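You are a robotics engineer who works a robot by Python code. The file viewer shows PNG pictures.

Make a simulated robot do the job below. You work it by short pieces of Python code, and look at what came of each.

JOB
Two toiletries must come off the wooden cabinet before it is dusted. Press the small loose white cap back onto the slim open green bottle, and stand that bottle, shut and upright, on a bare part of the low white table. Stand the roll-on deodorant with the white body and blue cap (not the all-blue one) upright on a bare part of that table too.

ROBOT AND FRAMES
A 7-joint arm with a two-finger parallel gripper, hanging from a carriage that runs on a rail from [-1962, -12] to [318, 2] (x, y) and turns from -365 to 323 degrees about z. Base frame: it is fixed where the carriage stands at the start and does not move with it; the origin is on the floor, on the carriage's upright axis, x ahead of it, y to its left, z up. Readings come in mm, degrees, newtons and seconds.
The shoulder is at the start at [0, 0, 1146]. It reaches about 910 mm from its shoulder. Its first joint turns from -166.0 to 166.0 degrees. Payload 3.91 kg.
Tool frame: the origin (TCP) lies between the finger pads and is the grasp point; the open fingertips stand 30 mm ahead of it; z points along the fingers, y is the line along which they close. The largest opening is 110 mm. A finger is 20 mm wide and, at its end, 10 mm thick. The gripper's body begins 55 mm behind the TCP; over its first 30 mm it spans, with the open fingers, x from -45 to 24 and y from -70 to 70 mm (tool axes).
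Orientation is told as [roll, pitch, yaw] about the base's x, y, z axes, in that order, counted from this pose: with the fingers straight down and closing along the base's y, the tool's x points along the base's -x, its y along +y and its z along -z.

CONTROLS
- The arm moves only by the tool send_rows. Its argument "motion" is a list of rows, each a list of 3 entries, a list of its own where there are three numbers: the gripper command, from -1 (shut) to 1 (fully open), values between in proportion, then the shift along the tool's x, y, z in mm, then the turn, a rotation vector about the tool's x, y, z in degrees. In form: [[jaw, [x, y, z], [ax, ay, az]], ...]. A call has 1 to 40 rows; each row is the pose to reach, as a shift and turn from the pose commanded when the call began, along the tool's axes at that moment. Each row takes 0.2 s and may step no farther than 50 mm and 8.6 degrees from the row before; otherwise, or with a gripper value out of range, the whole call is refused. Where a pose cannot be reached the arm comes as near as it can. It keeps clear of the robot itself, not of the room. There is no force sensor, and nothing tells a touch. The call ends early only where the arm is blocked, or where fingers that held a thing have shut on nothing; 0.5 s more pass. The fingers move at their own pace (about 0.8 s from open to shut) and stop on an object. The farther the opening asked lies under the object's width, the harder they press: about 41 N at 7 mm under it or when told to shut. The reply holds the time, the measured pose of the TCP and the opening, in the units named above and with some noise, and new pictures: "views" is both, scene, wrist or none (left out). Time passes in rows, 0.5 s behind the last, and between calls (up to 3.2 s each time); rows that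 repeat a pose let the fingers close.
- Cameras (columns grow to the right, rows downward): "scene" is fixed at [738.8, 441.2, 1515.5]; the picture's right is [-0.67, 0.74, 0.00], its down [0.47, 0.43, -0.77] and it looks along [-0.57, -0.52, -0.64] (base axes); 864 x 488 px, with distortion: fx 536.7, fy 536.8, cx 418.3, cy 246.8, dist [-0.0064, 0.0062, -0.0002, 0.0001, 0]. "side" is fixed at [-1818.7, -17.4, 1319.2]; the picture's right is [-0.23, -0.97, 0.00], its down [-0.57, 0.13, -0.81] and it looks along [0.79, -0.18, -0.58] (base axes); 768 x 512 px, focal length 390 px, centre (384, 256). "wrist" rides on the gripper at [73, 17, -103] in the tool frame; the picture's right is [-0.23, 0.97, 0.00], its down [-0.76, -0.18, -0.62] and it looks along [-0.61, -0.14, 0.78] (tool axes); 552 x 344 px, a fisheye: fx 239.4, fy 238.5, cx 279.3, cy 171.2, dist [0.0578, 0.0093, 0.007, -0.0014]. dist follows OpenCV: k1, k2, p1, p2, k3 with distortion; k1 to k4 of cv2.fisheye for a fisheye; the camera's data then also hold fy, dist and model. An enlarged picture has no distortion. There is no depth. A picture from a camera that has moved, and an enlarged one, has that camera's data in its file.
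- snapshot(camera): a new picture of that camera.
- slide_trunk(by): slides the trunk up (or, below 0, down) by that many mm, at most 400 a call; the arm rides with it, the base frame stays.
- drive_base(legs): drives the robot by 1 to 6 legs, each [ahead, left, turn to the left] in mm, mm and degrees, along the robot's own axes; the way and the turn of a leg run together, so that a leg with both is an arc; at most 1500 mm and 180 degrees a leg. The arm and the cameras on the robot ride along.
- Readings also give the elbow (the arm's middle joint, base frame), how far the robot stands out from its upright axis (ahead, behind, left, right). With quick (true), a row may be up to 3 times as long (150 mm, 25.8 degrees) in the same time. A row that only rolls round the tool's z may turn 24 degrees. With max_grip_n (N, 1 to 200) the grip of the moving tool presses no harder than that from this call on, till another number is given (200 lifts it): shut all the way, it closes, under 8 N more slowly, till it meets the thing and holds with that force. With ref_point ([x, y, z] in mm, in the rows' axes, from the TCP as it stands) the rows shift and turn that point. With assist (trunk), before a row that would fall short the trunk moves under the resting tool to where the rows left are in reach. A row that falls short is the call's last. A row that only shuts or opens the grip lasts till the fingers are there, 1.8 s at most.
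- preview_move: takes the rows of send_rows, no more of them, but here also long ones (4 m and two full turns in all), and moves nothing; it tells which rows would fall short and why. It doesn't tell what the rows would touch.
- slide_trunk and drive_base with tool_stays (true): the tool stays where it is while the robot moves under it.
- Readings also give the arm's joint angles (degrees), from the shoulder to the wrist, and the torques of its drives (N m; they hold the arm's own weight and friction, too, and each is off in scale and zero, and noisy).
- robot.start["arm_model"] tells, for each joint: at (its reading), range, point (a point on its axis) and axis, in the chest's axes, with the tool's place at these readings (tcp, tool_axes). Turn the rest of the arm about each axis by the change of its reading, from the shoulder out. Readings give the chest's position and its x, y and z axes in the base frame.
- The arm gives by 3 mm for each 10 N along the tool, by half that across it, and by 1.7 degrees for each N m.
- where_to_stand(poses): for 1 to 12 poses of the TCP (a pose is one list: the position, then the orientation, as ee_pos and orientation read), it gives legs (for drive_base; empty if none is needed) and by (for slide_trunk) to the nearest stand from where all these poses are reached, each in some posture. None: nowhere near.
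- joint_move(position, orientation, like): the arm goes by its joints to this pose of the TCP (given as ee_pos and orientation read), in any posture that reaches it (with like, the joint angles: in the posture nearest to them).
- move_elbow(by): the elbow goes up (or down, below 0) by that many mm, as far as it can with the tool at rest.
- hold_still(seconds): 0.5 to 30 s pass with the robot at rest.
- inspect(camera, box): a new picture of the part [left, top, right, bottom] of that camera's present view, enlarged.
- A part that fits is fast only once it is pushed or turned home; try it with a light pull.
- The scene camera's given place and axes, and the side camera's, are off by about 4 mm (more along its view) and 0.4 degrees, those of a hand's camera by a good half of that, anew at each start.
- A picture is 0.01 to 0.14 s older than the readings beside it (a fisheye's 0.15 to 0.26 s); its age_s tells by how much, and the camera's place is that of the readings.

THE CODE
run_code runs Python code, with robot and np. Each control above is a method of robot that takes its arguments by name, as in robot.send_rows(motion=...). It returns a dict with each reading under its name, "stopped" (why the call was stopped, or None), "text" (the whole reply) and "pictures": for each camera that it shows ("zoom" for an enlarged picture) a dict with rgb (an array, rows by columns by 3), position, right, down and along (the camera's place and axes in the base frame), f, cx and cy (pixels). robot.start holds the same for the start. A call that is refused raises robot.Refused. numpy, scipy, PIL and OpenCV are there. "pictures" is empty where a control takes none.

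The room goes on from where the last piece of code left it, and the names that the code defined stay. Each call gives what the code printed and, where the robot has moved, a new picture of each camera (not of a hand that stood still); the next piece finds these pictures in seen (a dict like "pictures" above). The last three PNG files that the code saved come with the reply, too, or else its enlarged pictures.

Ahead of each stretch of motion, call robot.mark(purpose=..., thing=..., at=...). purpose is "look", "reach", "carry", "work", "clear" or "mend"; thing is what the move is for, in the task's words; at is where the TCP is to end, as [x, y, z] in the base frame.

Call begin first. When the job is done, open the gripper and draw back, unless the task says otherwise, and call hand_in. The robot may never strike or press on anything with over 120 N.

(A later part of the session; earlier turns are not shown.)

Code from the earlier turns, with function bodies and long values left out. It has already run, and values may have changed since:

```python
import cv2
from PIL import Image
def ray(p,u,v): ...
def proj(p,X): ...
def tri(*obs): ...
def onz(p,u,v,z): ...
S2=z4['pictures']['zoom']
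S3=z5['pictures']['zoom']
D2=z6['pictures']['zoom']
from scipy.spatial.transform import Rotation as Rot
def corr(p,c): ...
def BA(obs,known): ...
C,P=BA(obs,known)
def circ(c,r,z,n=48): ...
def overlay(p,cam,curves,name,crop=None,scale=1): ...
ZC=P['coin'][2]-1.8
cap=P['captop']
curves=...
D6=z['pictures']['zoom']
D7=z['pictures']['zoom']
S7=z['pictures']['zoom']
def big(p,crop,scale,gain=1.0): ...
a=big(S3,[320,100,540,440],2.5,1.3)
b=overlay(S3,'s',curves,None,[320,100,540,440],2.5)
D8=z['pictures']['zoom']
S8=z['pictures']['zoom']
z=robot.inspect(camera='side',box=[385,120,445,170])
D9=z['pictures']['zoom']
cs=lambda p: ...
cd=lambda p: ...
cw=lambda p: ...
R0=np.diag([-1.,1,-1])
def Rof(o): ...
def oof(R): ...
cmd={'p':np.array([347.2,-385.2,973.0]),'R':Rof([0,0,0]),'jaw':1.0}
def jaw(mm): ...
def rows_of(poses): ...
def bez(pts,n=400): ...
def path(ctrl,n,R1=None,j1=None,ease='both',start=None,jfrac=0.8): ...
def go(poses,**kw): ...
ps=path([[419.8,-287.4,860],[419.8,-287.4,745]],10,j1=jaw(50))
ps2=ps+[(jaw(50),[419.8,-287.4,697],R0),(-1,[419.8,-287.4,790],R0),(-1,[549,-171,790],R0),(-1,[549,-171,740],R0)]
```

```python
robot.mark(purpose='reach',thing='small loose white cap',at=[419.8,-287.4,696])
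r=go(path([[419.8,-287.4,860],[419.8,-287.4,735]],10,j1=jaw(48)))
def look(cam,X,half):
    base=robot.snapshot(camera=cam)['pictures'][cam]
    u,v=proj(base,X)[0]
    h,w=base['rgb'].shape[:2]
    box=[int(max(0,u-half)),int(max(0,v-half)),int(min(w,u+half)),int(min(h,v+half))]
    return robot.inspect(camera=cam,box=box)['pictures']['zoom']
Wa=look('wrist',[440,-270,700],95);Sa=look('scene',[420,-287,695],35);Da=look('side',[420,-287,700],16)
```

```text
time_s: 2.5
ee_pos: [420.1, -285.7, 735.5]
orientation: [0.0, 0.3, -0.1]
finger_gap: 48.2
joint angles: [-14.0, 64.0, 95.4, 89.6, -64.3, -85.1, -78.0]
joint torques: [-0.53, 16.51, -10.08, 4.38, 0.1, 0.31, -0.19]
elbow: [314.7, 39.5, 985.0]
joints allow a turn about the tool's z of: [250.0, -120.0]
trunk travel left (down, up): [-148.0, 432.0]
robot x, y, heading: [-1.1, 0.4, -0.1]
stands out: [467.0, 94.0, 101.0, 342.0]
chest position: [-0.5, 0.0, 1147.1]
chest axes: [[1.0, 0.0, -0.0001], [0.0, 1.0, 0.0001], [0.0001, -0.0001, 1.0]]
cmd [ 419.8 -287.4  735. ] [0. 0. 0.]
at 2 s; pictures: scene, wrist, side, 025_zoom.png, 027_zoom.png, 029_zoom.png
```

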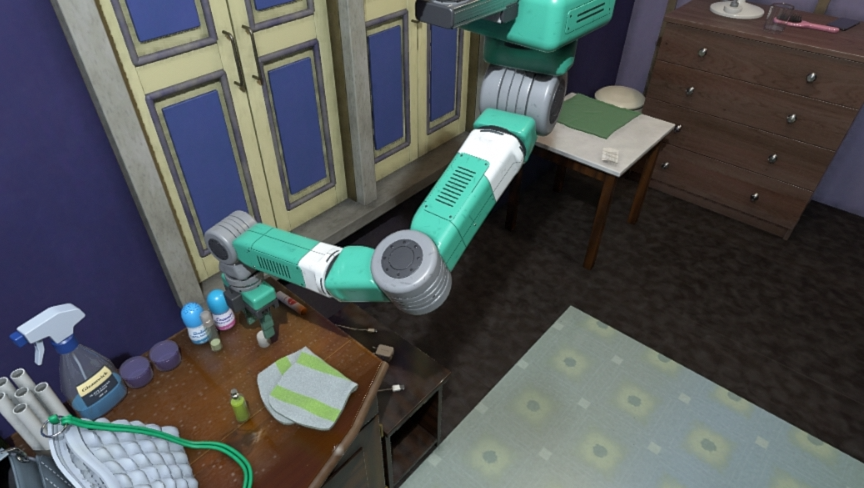

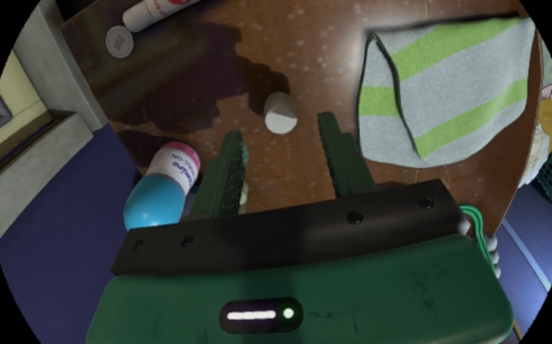

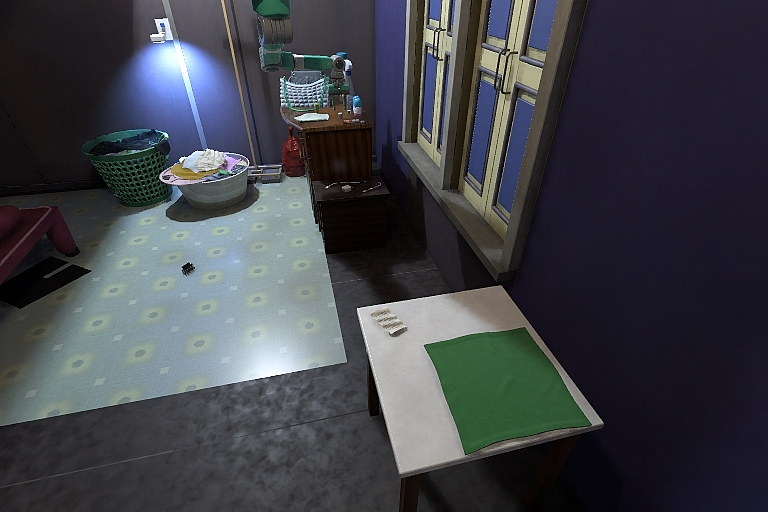

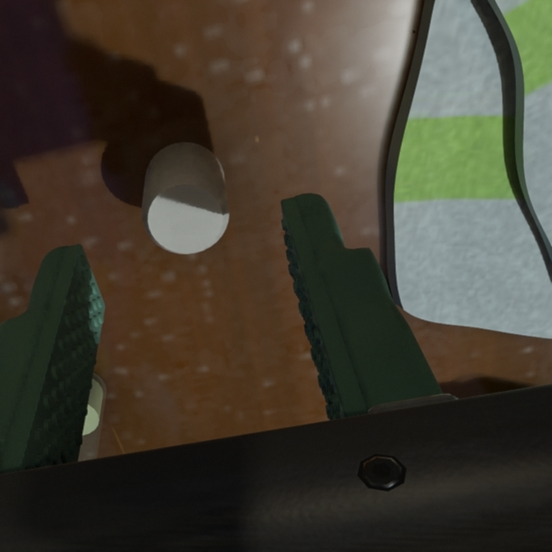

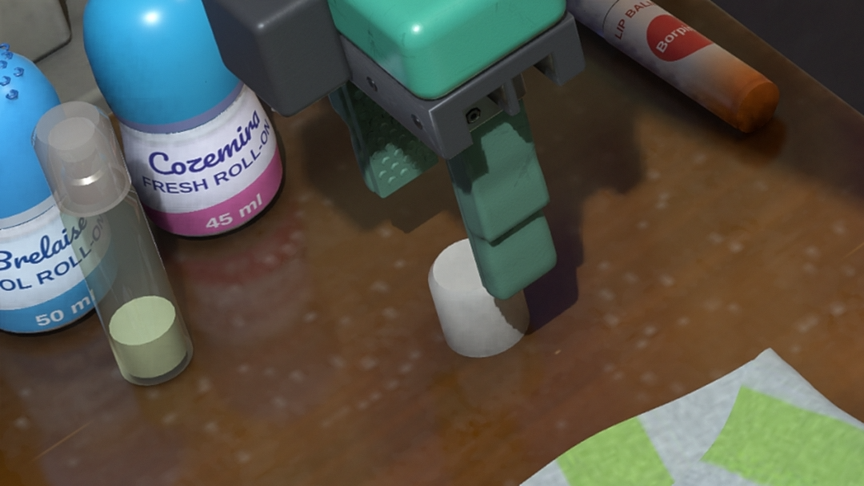

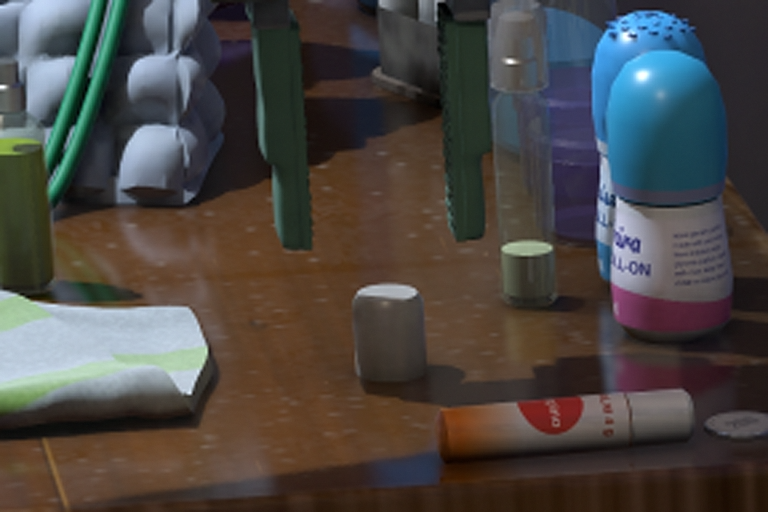

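```python
def wristpose(n=8):
    ps=[robot.snapshot(camera='wrist') for _ in range(n)]
    pos=np.array([p['pictures']['wrist']['position'] for p in ps])
    B=np.array([np.stack([p['pictures']['wrist'][k] for k in('right','down','along')],1) for p in ps])
    return pos,B,ps
pos,B,ps=wristpose(4)
print(pos);print(ps[0].keys())
w0=robot.start['pictures']['wrist'];am=robot.start['arm_model']
Rt0=np.array(am['tool_axes']).T
B0=np.stack([w0[k] for k in('right','down','along')],1)
Bt=Rt0.T@B0;ct=Rt0.T@(w0['position']-(np.array(am['tcp'])+robot.start['chest position']))
print(np.array2string(Bt,precision=4),ct)
def toolpose(w):
    B=np.stack([w[k] for k in('right','down','along')],1)
    R=Rot.from_matrix(B@Bt.T).as_matrix()
    return np.array(w['position'])-R@ct,R
tp,tR=toolpose(Wa);print(tp,np.array2string(oof(tR),precision=2))
def tips(tp,tR,gap):
    return [np.array([[x,s*(gap/2+y),30] for x,y in((-10,0),(10,0),(10,10),(-10,10))])@tR.T+tp for s in(-1,1)]
cv=curves[:2]+tips(tp,tR,48)
overlay(Wa,'w',cv,'a.png',[0,100,400,400],2);overlay(Sa,'s',cv,'b.png',[300,100,620,400],2);overlay(Da,'d',cv,'c.png',[230,150,550,420],2)
print(onz(cw(Wa),188,218,cap[2]),tri((cw(Wa),188,218),(cs(S2),598.5,328.5)))
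```

```text
[[ 347.5 -269.7  840. ]
 [ 347.5 -269.7  840. ]
 [ 347.5 -269.7  840. ]
 [ 347.5 -269.7  840. ]]
dict_keys(['stopped', 'text', 'taken', 'pictures'])
[[-0.2274 -0.7612 -0.6072]
 [ 0.9739 -0.1777 -0.1419]
 [ 0.0002 -0.6235  0.7818]] [  72.9   16.8 -103. ]
[ 419.6 -286.4  736.4] [ 0.14  0.43 -0.09]
[ 418.7 -285.5  686.4] (array([ 419.3, -286.2,  686.8]), [1.1, 1.1])
at 2 s; pictures: a.png, b.png, c.png
```

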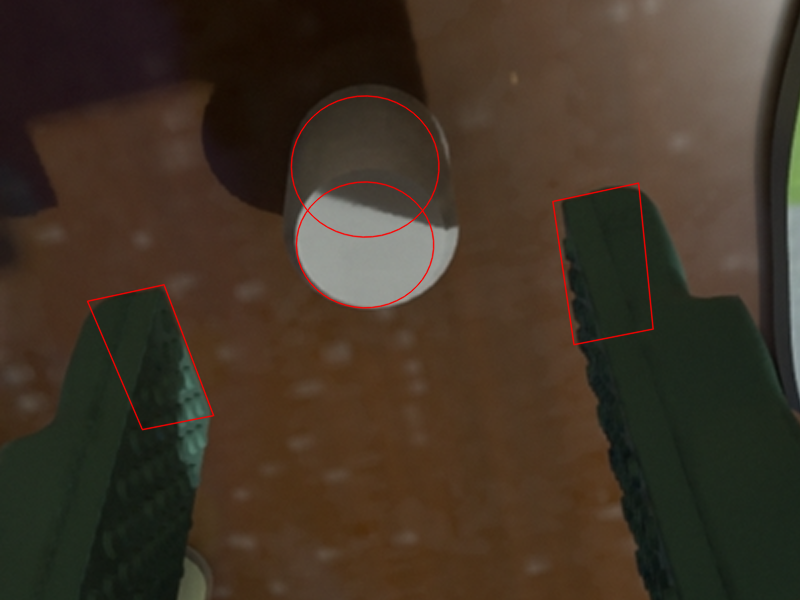

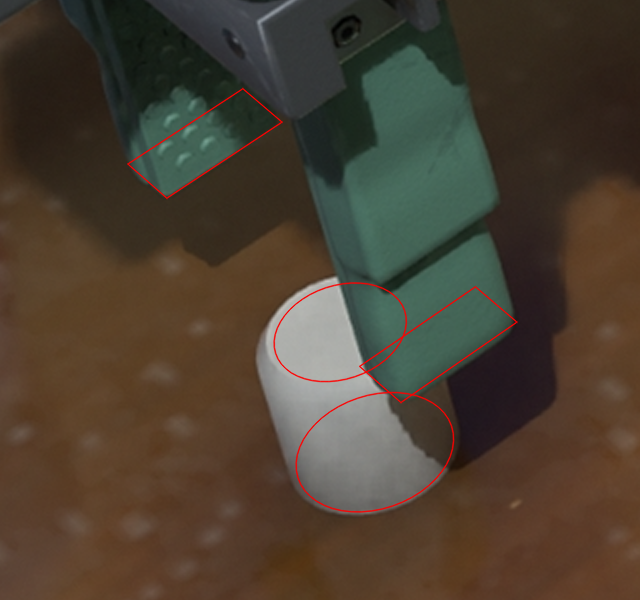

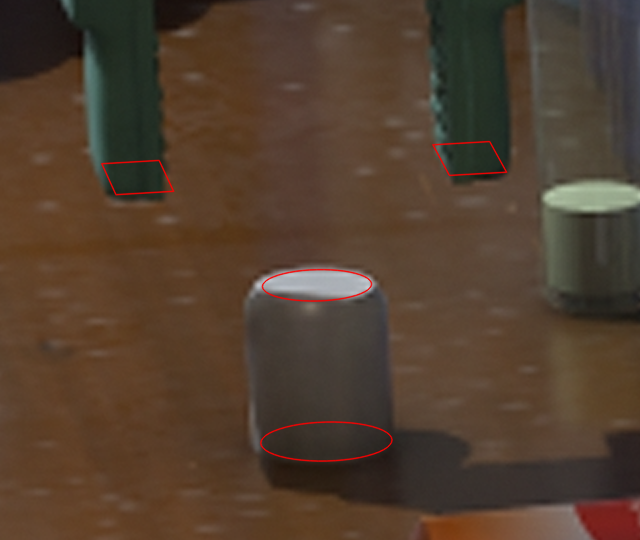

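```python
ps=path([[419.7,-287.9,695.5]],4,j1=jaw(40))
ps.append((-1,ps[-1][1],ps[-1][2]))
r=go(ps)
Wb=look('wrist',[420,-287,675],60);Sb=look('scene',[420,-287,685],25);Db=look('side',[420,-287,690],16)
print(toolpose(Wb)[0],oof(toolpose(Wb)[1]))
```

```text
time_s: 4.1
ee_pos: [421.4, -288.7, 696.4]
orientation: [0.0, 0.1, 0.0]
finger_gap: 23.8
joint angles: [-12.9, 61.7, 97.7, 85.4, -62.1, -81.0, -76.6]
joint torques: [-0.26, 16.68, -10.09, 4.43, 0.04, 0.11, -0.18]
elbow: [312.0, 33.1, 971.7]
joints allow a turn about the tool's z of: [250.0, -120.0]
trunk travel left (down, up): [-148.0, 432.0]
robot x, y, heading: [-1.1, 0.4, -0.1]
stands out: [467.0, 94.0, 96.0, 344.0]
chest position: [-0.4, -0.2, 1146.8]
chest axes: [[1.0, 0.0, 0.0], [0.0, 1.0, 0.0], [0.0, 0.0, 1.0]]
cmd [ 419.7 -287.9  695.5] [0. 0. 0.]
[ 421.7 -288.1  696. ] [0.  0.1 0. ]
at 4 s; pictures: scene, wrist, side, 037_zoom.png, 039_zoom.png, 041_zoom.png
```

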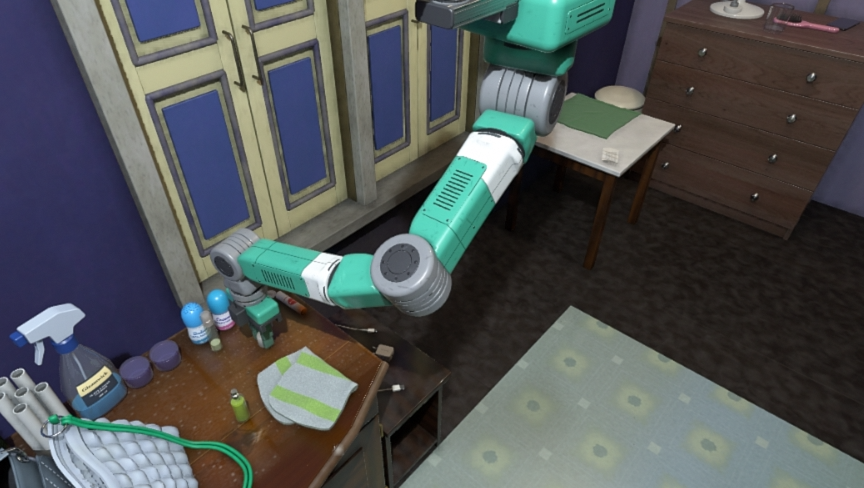

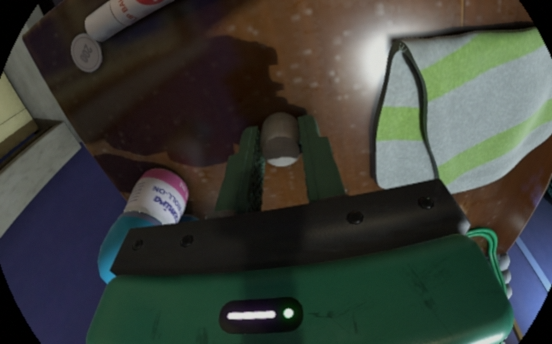

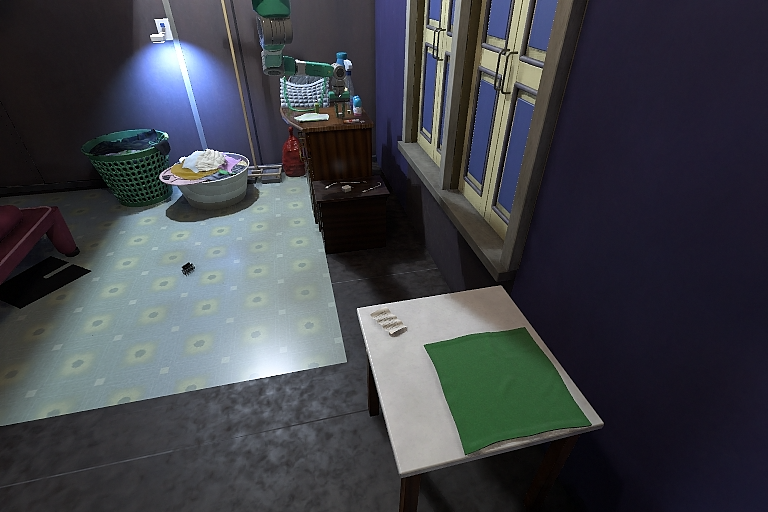

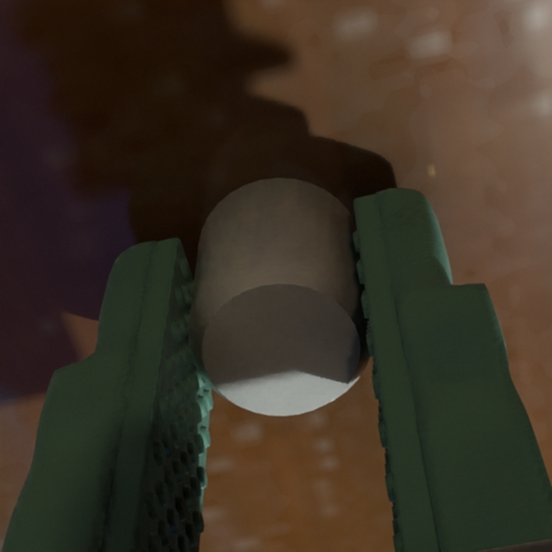

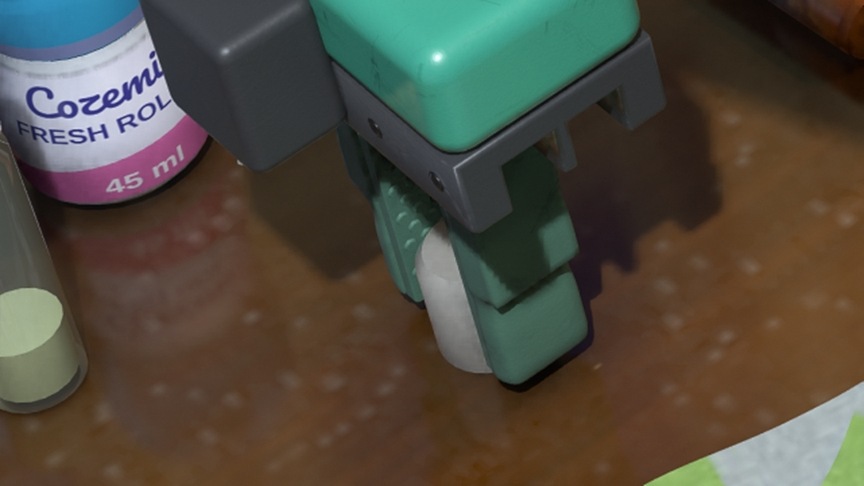

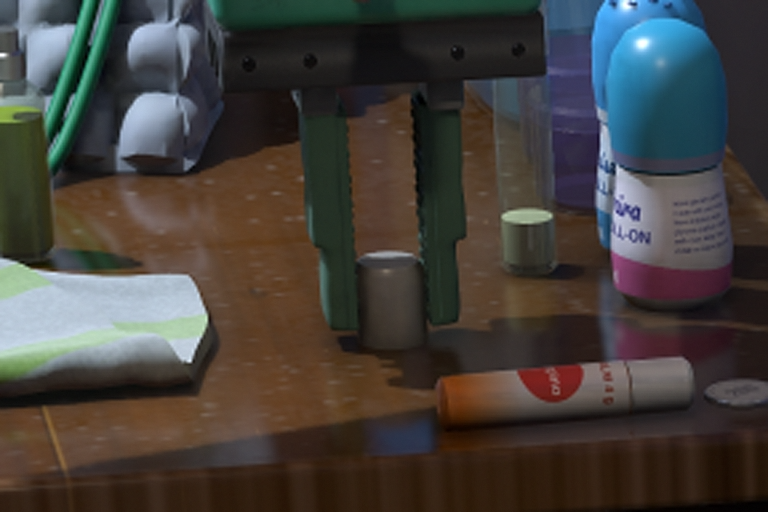

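```python
robot.mark(purpose='carry',thing='small loose white cap',at=[549.8,-170.9,782])
ps=path([[419.7,-287.9,800],[480,-234,815],[549.8,-170.9,825],[549.8,-170.9,782]],12)
for p in ps: print(p[1])
r=go(ps)
Wc=look('wrist',[549,-171,740],60);Sc=look('scene',[549,-171,735],25);Dc=look('side',[549,-171,730],16)
print(toolpose(Wc)[0],oof(toolpose(Wc)[1]))
```

```text
[ 419.9 -287.8  704. ]
[ 421.  -286.8  718.8]
[ 424.6 -283.5  738.7]
[ 432.9 -276.   761. ]
[ 447.4 -263.1  781.5]
[ 466.5 -245.9  796.7]
[ 487.8 -226.8  805.8]
[ 508.6 -208.   809.4]
[ 527.2 -191.3  807.9]
[ 541.4 -178.5  801.2]
[ 548.6 -171.9  790.4]
[ 549.8 -170.9  782. ]
time_s: 7.2
ee_pos: [549.6, -168.9, 781.6]
orientation: [0.0, 0.1, 0.0]
finger_gap: 23.8
joint angles: [-21.9, 70.8, 90.6, 76.2, -71.6, -85.0, -55.2]
joint torques: [0.12, 18.93, -10.1, 2.79, 0.22, 0.08, -0.16]
elbow: [323.6, 88.5, 1028.4]
joints allow a turn about the tool's z of: [230.0, -120.0]
trunk travel left (down, up): [-148.0, 432.0]
robot x, y, heading: [-1.1, 0.4, -0.1]
stands out: [604.0, 94.0, 165.0, 226.0]
chest position: [-0.4, -0.1, 1147.5]
chest axes: [[1.0, 0.0, 0.0], [0.0, 1.0, 0.0], [0.0, 0.0, 1.0]]
cmd [ 549.8 -170.9  782. ] [0. 0. 0.]
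[ 550.  -170.3  782. ] [-0.   0.3 -0.1]
at 7 s; pictures: scene, wrist, side, 045_zoom.png, 047_zoom.png, 049_zoom.png
```

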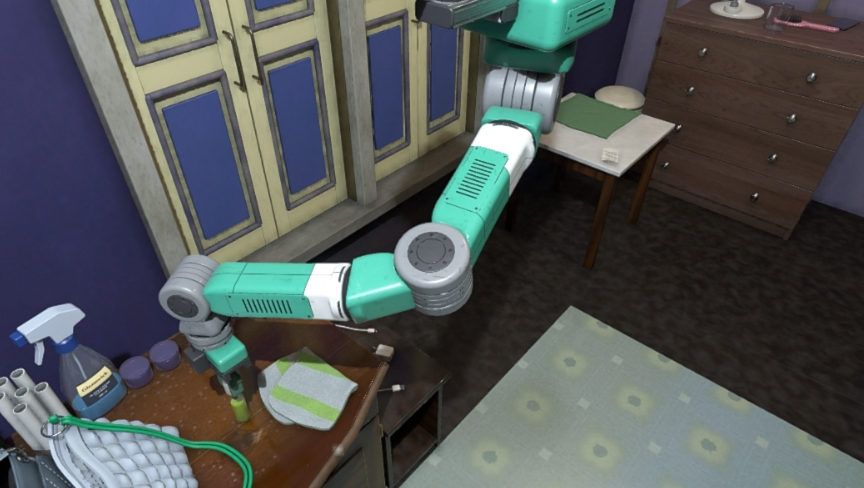

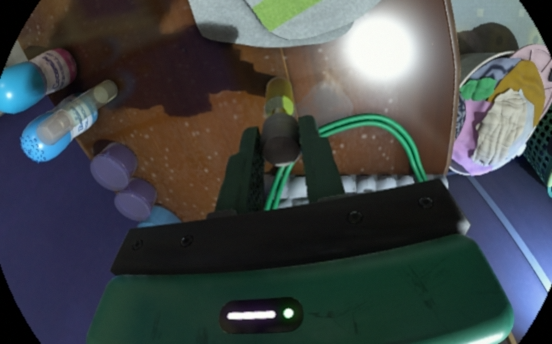

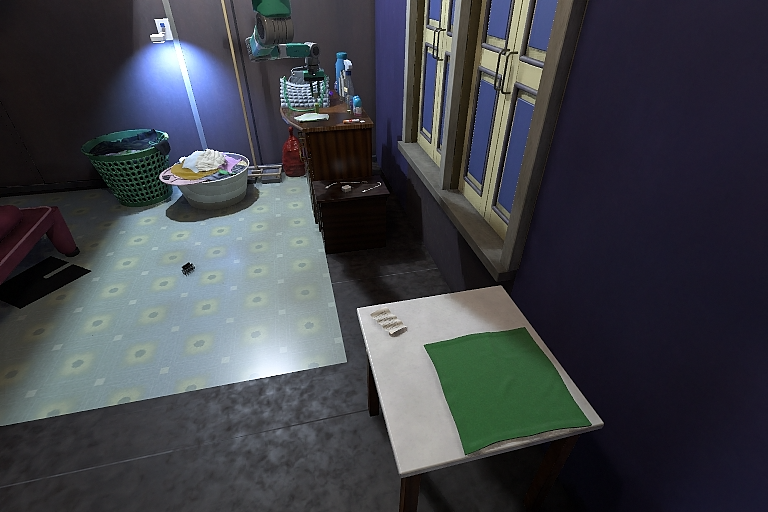

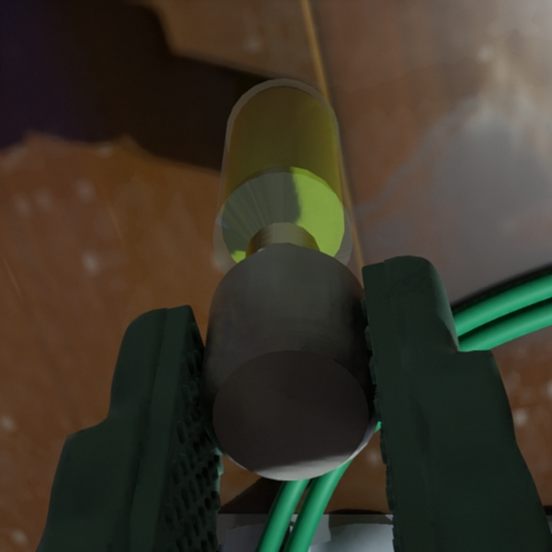

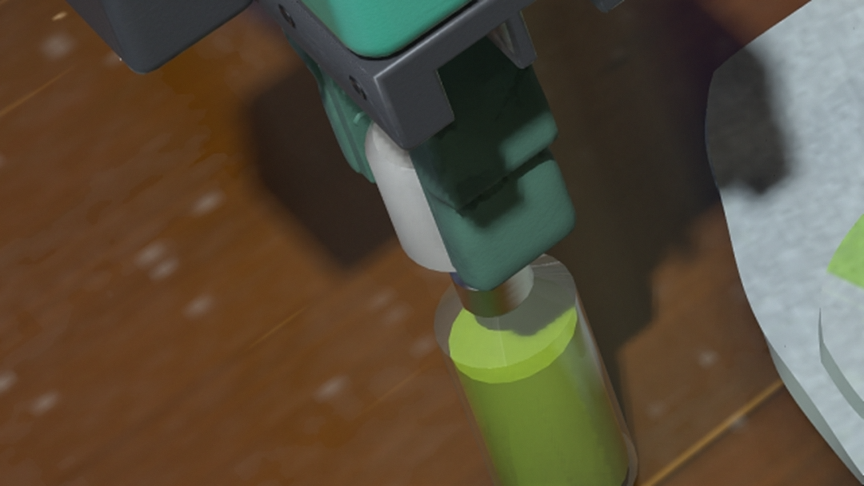

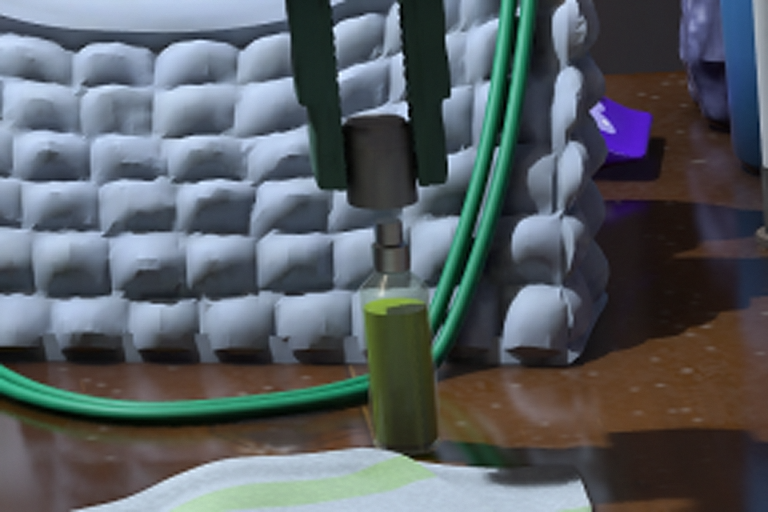

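```python
def cyl(c,r,zs): return [circ(c,r,z) for z in zs]
b=[549.1,-170.4];c=[548.6,-169.3]
cv=cyl(b,12.4,[ZC+3,ZC+56])+cyl(b,6.5,[721.5,729.5])+cyl(b,5,[738.3])+cyl(c,12.3,[745.3,770])+cyl(c,10.5,[772.3])
overlay(Wc,'w',cv,'a.png',[170,60,410,500],2);overlay(Sc,'s',cv,'b.png',[330,90,660,486],2.2);overlay(Dc,'d',cv,'c.png',[300,90,480,470],2.5)
```

```text
at 7 s; pictures: a.png, b.png, c.png
```

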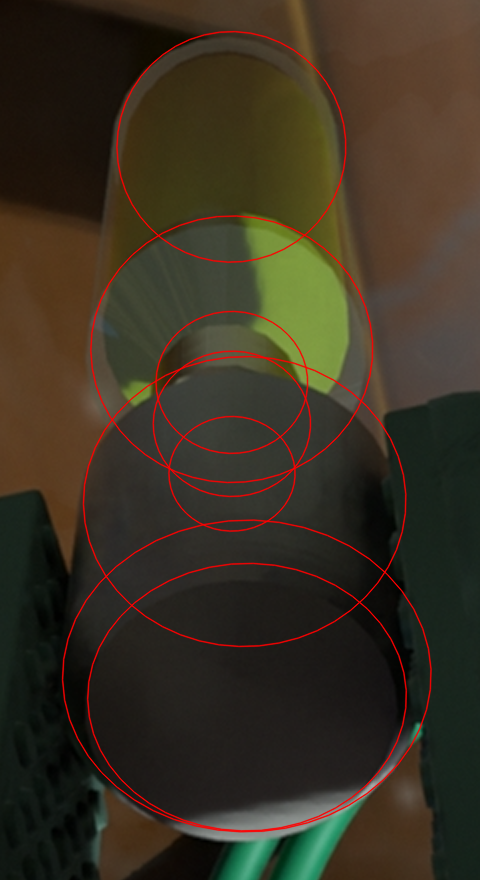

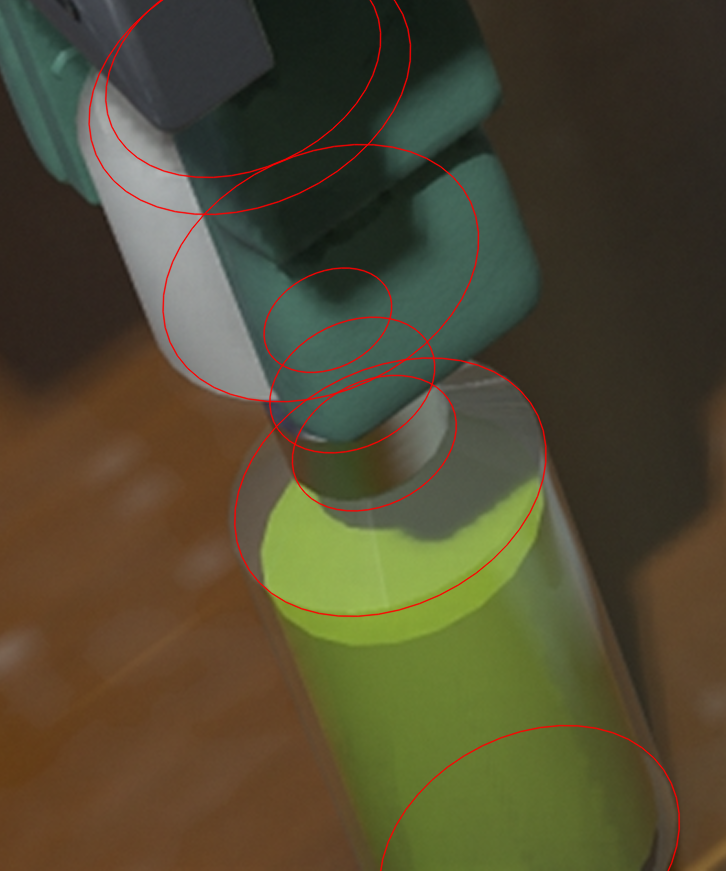

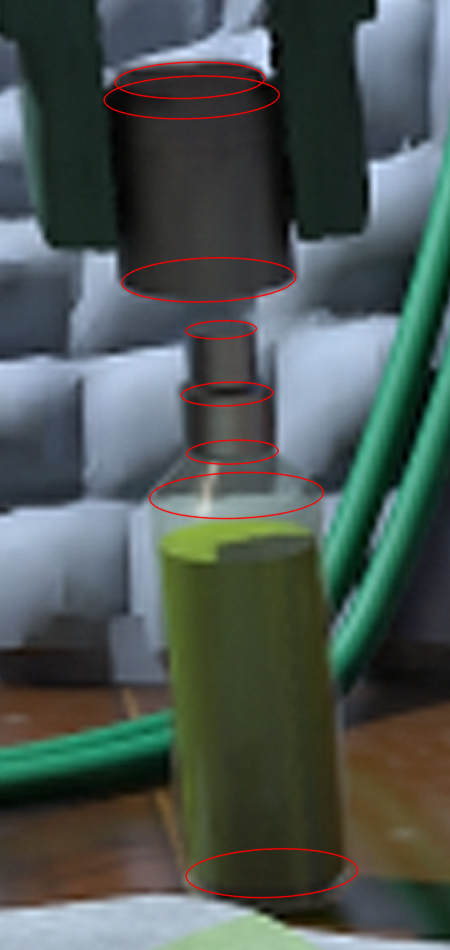

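```python
robot.mark(purpose='work',thing='small loose white cap onto the slim green bottle',at=[549.6,-172.0,750])
px,py=549.6,-172.0
ps=[(-1,[px,py,z],R0) for z in (779,775,770,765,761,758)]
r=go(ps)
Wd=look('wrist',[549,-171,720],60);Sd=look('scene',[549,-171,715],28);Dd=look('side',[549,-171,730],16)
print(toolpose(Wd)[0],oof(toolpose(Wd)[1]))
```

```text
time_s: 8.6
ee_pos: [549.8, -172.4, 759.3]
orientation: [0.0, 0.2, -0.1]
finger_gap: 23.8
joint angles: [-21.0, 68.9, 91.2, 73.8, -70.2, -83.3, -54.1]
joint torques: [-0.15, 17.67, -9.45, 2.17, 0.13, 0.26, -0.08]
elbow: [324.1, 83.0, 1016.7]
joints allow a turn about the tool's z of: [220.0, -140.0]
trunk travel left (down, up): [-148.0, 432.0]
robot x, y, heading: [-1.1, 0.4, -0.1]
stands out: [605.0, 94.0, 159.0, 228.0]
chest position: [-0.2, -0.2, 1147.6]
chest axes: [[1.0, 0.0, 0.0002], [0.0, 1.0, -0.0001], [-0.0002, 0.0001, 1.0]]
cmd [ 549.6 -172.   758. ] [0. 0. 0.]
[ 550.3 -172.2  758.6] [ 0.1  0.2 -0. ]
at 9 s; pictures: scene, wrist, side, 053_zoom.png, 055_zoom.png, 057_zoom.png
```

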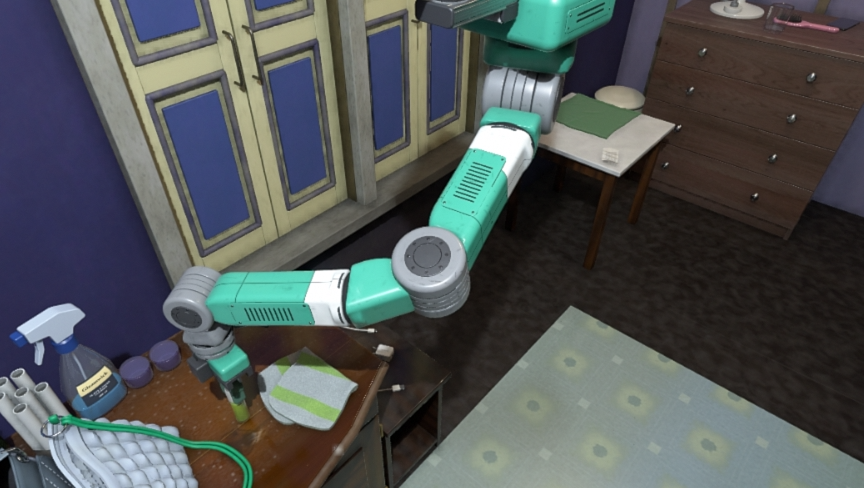

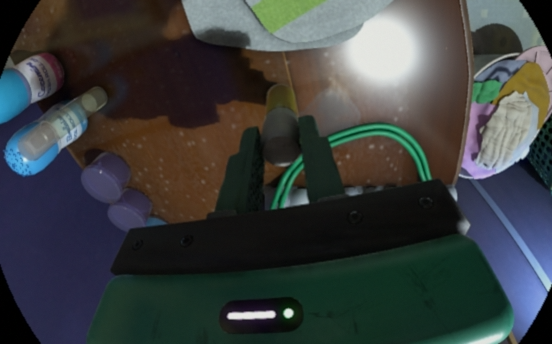

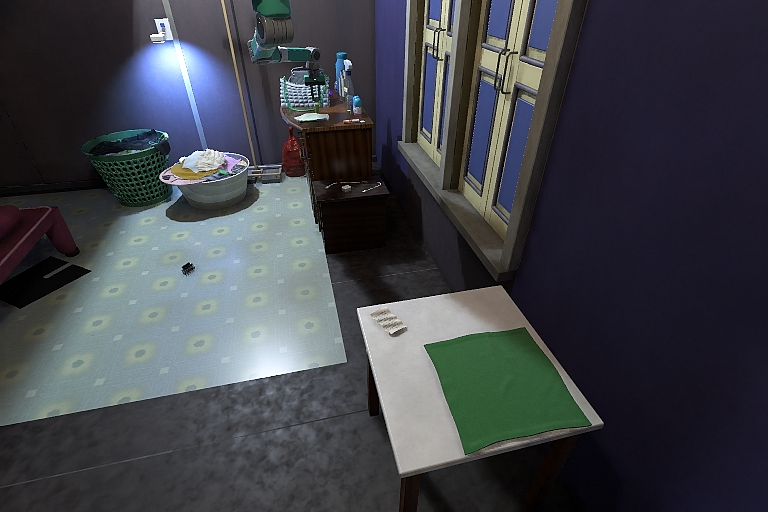

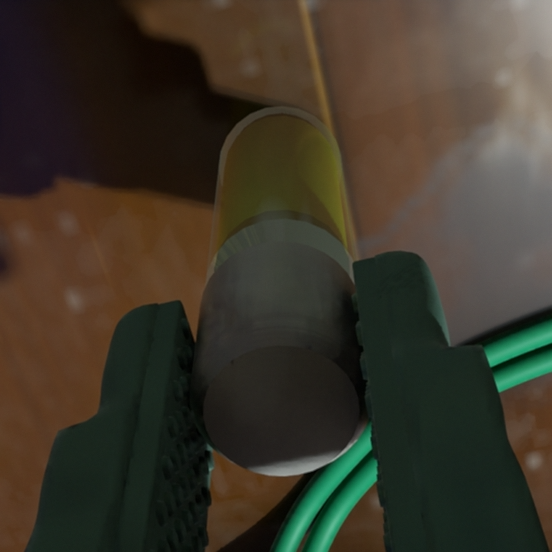

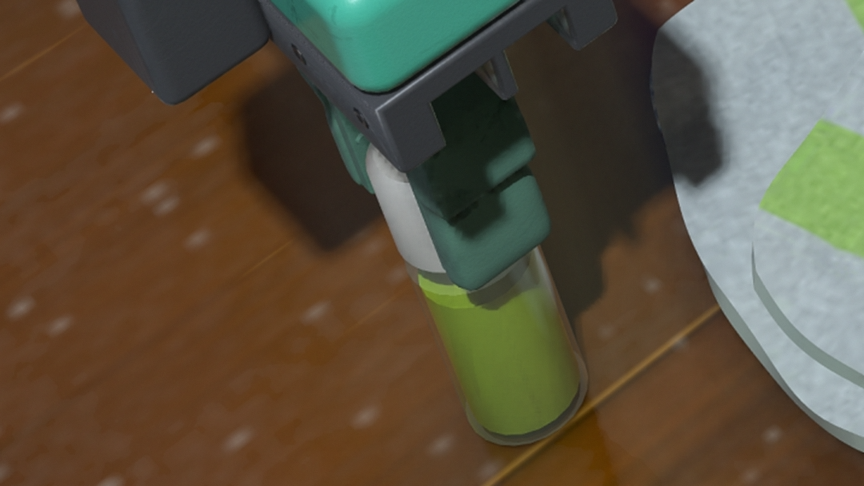

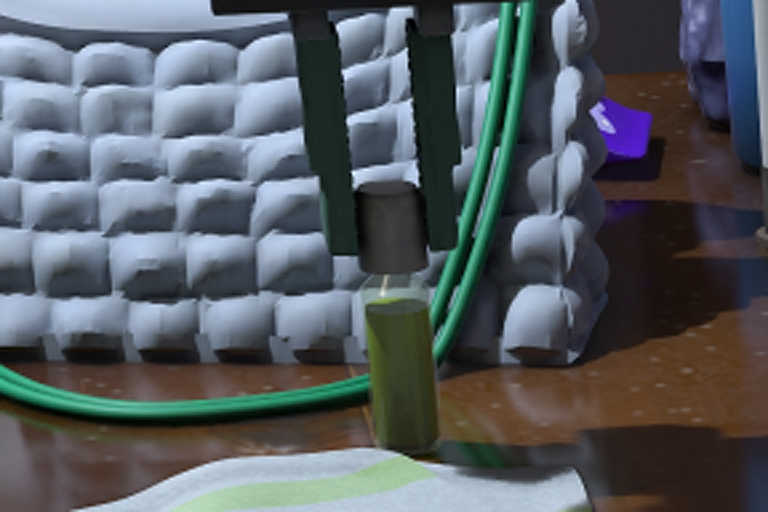

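```python
ps=[(-1,[px,py,z],R0) for z in (756,754,752,750.5,749)]
r=go(ps)
We=look('wrist',[549,-171,720],60);Se=look('scene',[549,-171,715],28);De=look('side',[549,-171,730],16)
print(toolpose(We)[0],oof(toolpose(We)[1]))
```

```text
time_s: 9.8
ee_pos: [551.2, -171.0, 759.2]
orientation: [-0.1, 0.5, -0.1]
finger_gap: 23.8
joint angles: [-20.8, 68.7, 91.0, 73.2, -70.2, -83.4, -53.7]
joint torques: [0.31, 10.39, -3.88, 0.64, 0.73, 1.04, -0.18]
elbow: [324.1, 82.1, 1017.0]
joints allow a turn about the tool's z of: [220.0, -140.0]
trunk travel left (down, up): [-148.0, 432.0]
robot x, y, heading: [-1.1, 0.4, -0.1]
stands out: [607.0, 94.0, 157.0, 228.0]
chest position: [-0.1, -1.3, 1146.4]
chest axes: [[1.0, 0.0, 0.0007], [0.0, 1.0, -0.0002], [-0.0007, 0.0002, 1.0]]
cmd [ 549.6 -172.   749. ] [0. 0. 0.]
[ 551.9 -171.2  758.2] [ 0.   0.3 -0.1]
at 10 s; pictures: scene, wrist, side, 061_zoom.png, 063_zoom.png, 065_zoom.png
```

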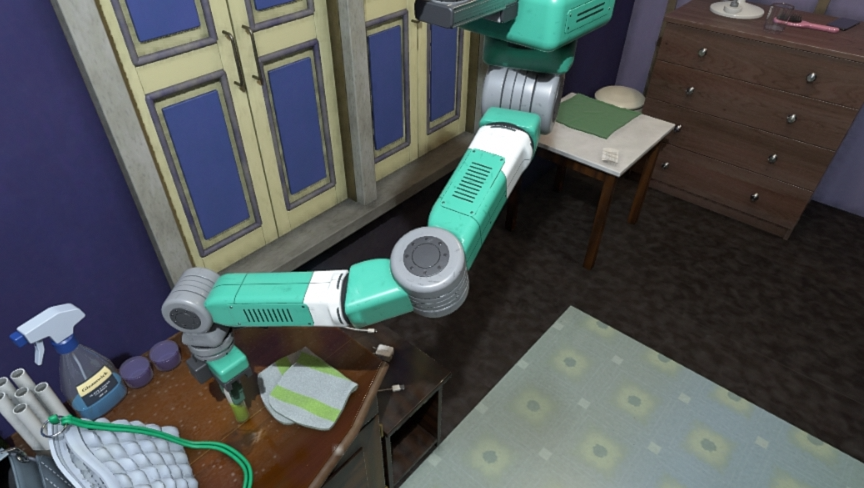

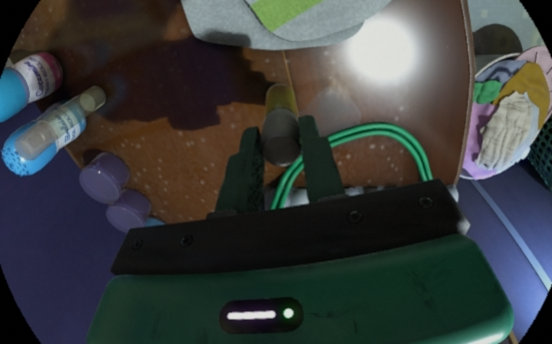

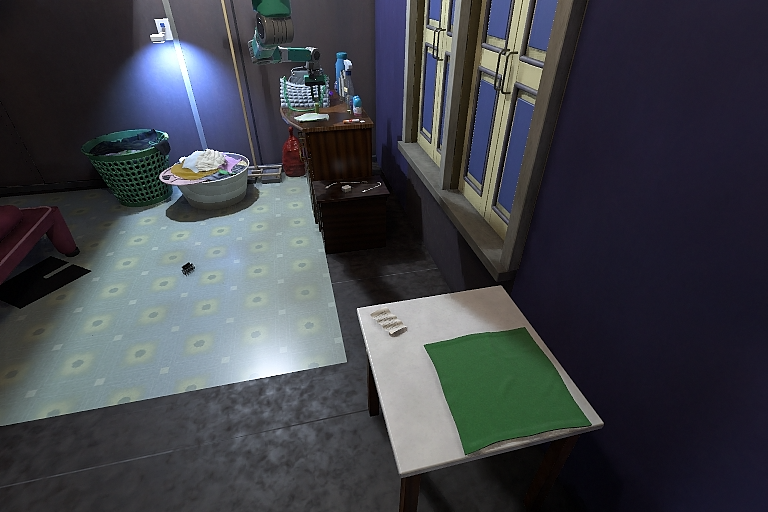

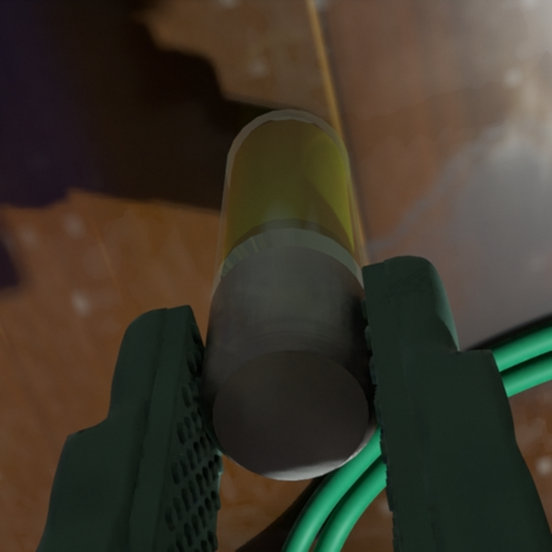

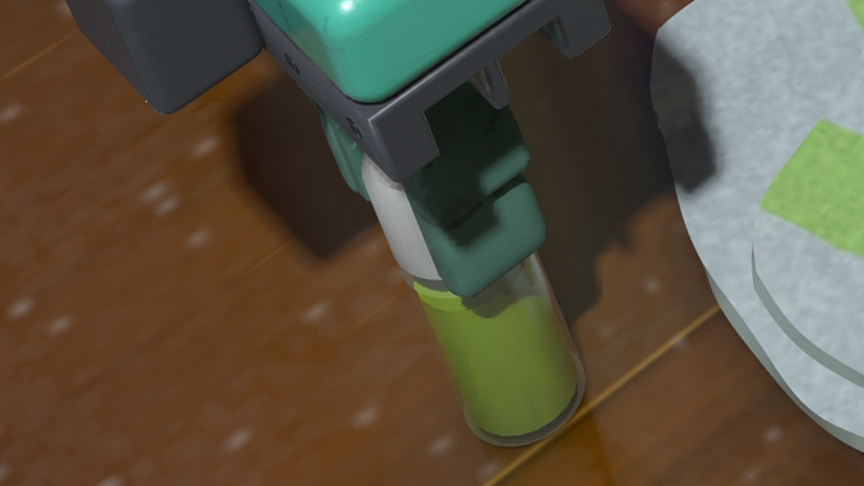

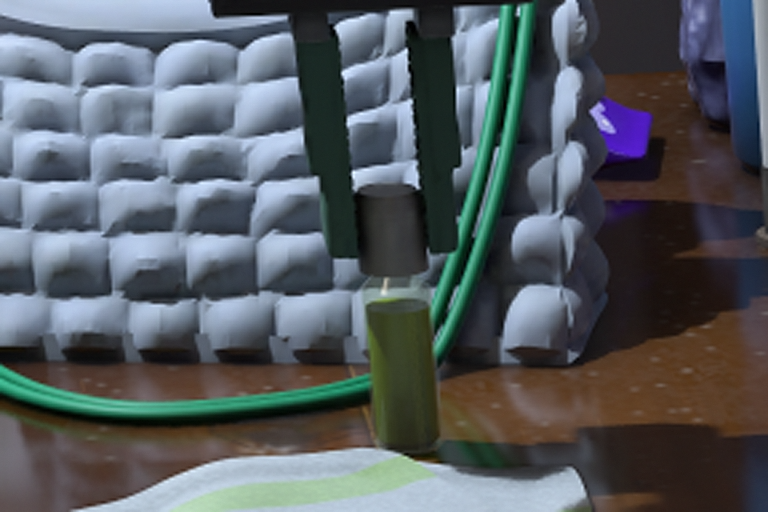

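```python
Df=look('side',[493,-347,735],10);Sf=look('scene',[493,-347,735],20)
Image.fromarray(np.hstack([big(p,[330,160,470,340],3,1.5) for p in (Dc,Dd,De)])).save('a.png')
Image.fromarray(big(Df,[280,130,500,380],3,1.5)).save('b.png')
Wf=look('wrist',[493,-347,735],40)
Image.fromarray(np.hstack([big(Sf,[250,0,650,486],1,1.3),big(Wf,[0,30,552,516],1,1.3)])).save('c.png')
```

```text
at 10 s; pictures: a.png, b.png, c.png
```

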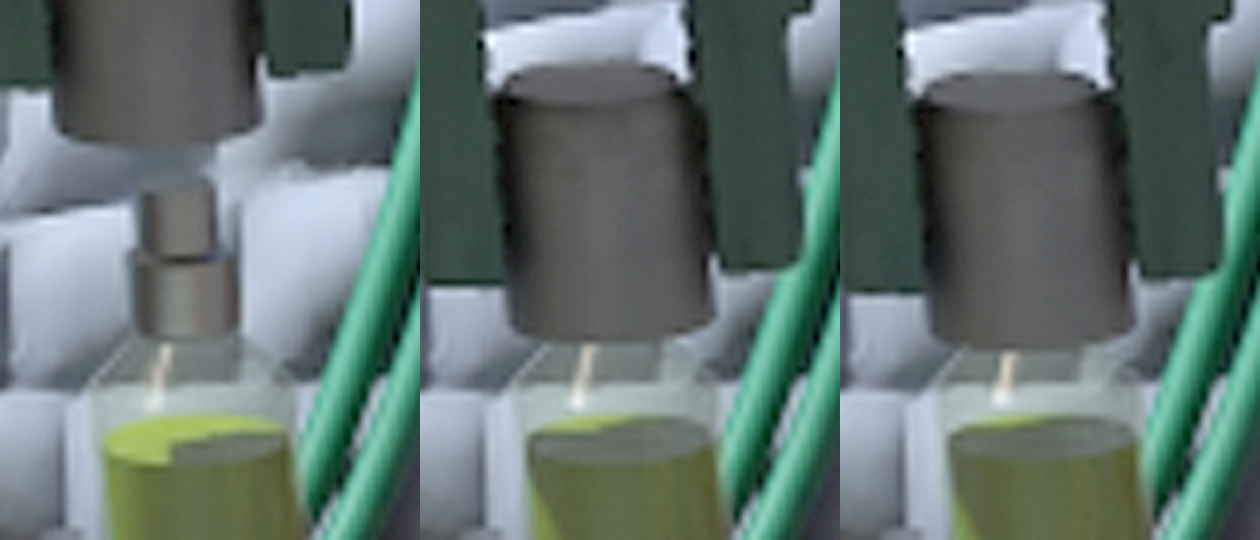

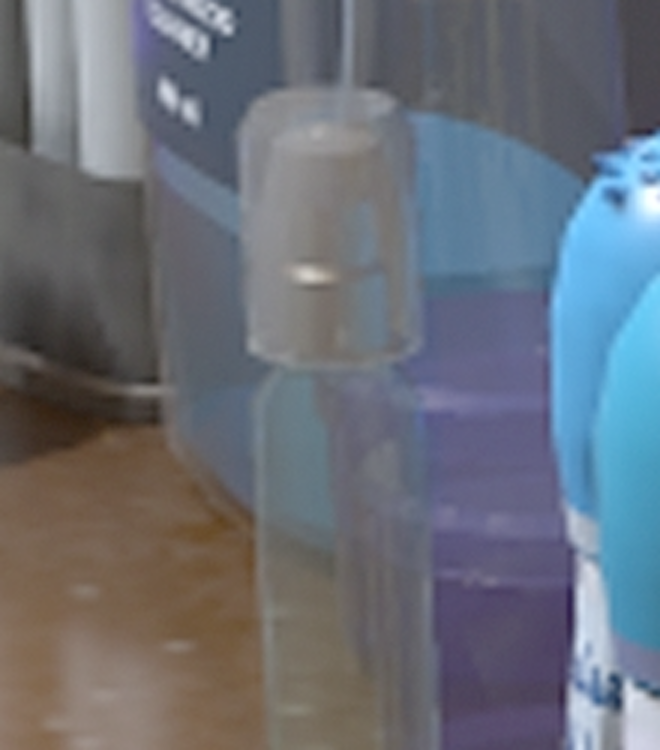

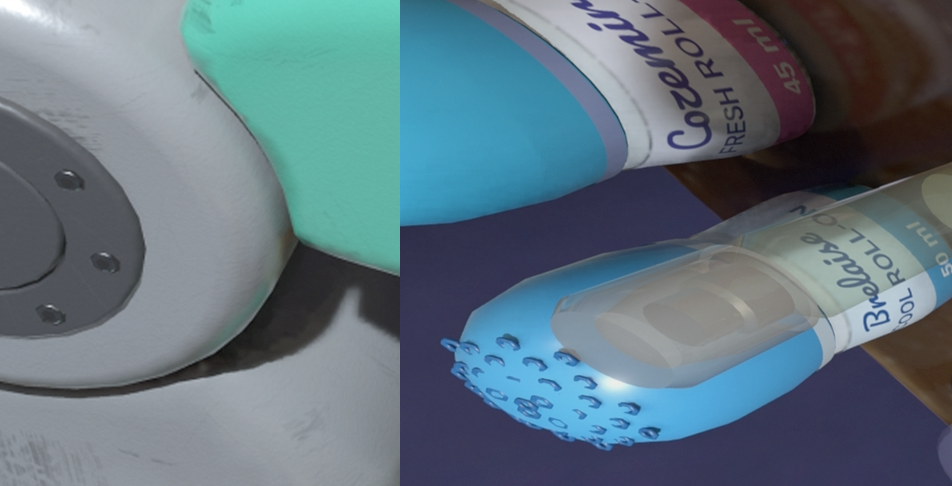

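```python
ps=[(-1,[px-dx,py,z],R0) for dx,z in ((0.4,747),(0.8,745),(1.2,743))]
r=go(ps)
Wg=look('wrist',[549,-171,720],60);Sg=look('scene',[549,-171,715],28);Dg=look('side',[549,-171,730],16)
print(toolpose(Wg)[0],oof(toolpose(Wg)[1]))
Image.fromarray(np.hstack([big(p,[330,160,470,470],3,1.5) for p in (Dd,De,Dg)])).save('a.png')
Image.fromarray(np.hstack([big(p,[330,100,620,470],1.5,1.3) for p in (Sd,Se,Sg)])).save('b.png')
```

```text
time_s: 10.8
ee_pos: [552.8, -172.2, 757.2]
orientation: [0.1, -0.2, -0.1]
finger_gap: 24.2
joint angles: [-20.8, 68.6, 91.0, 73.3, -69.6, -83.2, -54.0]
joint torques: [-0.19, 4.16, 1.1, -0.31, 0.25, 1.16, -0.22]
elbow: [322.9, 83.4, 1016.9]
joints allow a turn about the tool's z of: [220.0, -140.0]
trunk travel left (down, up): [-148.0, 432.0]
robot x, y, heading: [-1.1, 0.4, -0.1]
stands out: [607.0, 94.0, 157.0, 229.0]
chest position: [1.8, -0.7, 1146.5]
chest axes: [[1.0, 0.0, 0.0017], [0.0, 1.0, -0.0003], [-0.0017, 0.0003, 1.0]]
cmd [ 548.4 -172.   743. ] [0. 0. 0.]
[ 553.8 -171.7  757.3] [ 0.1 -0.  -0. ]
at 11 s; pictures: scene, wrist, side, a.png, b.png
```

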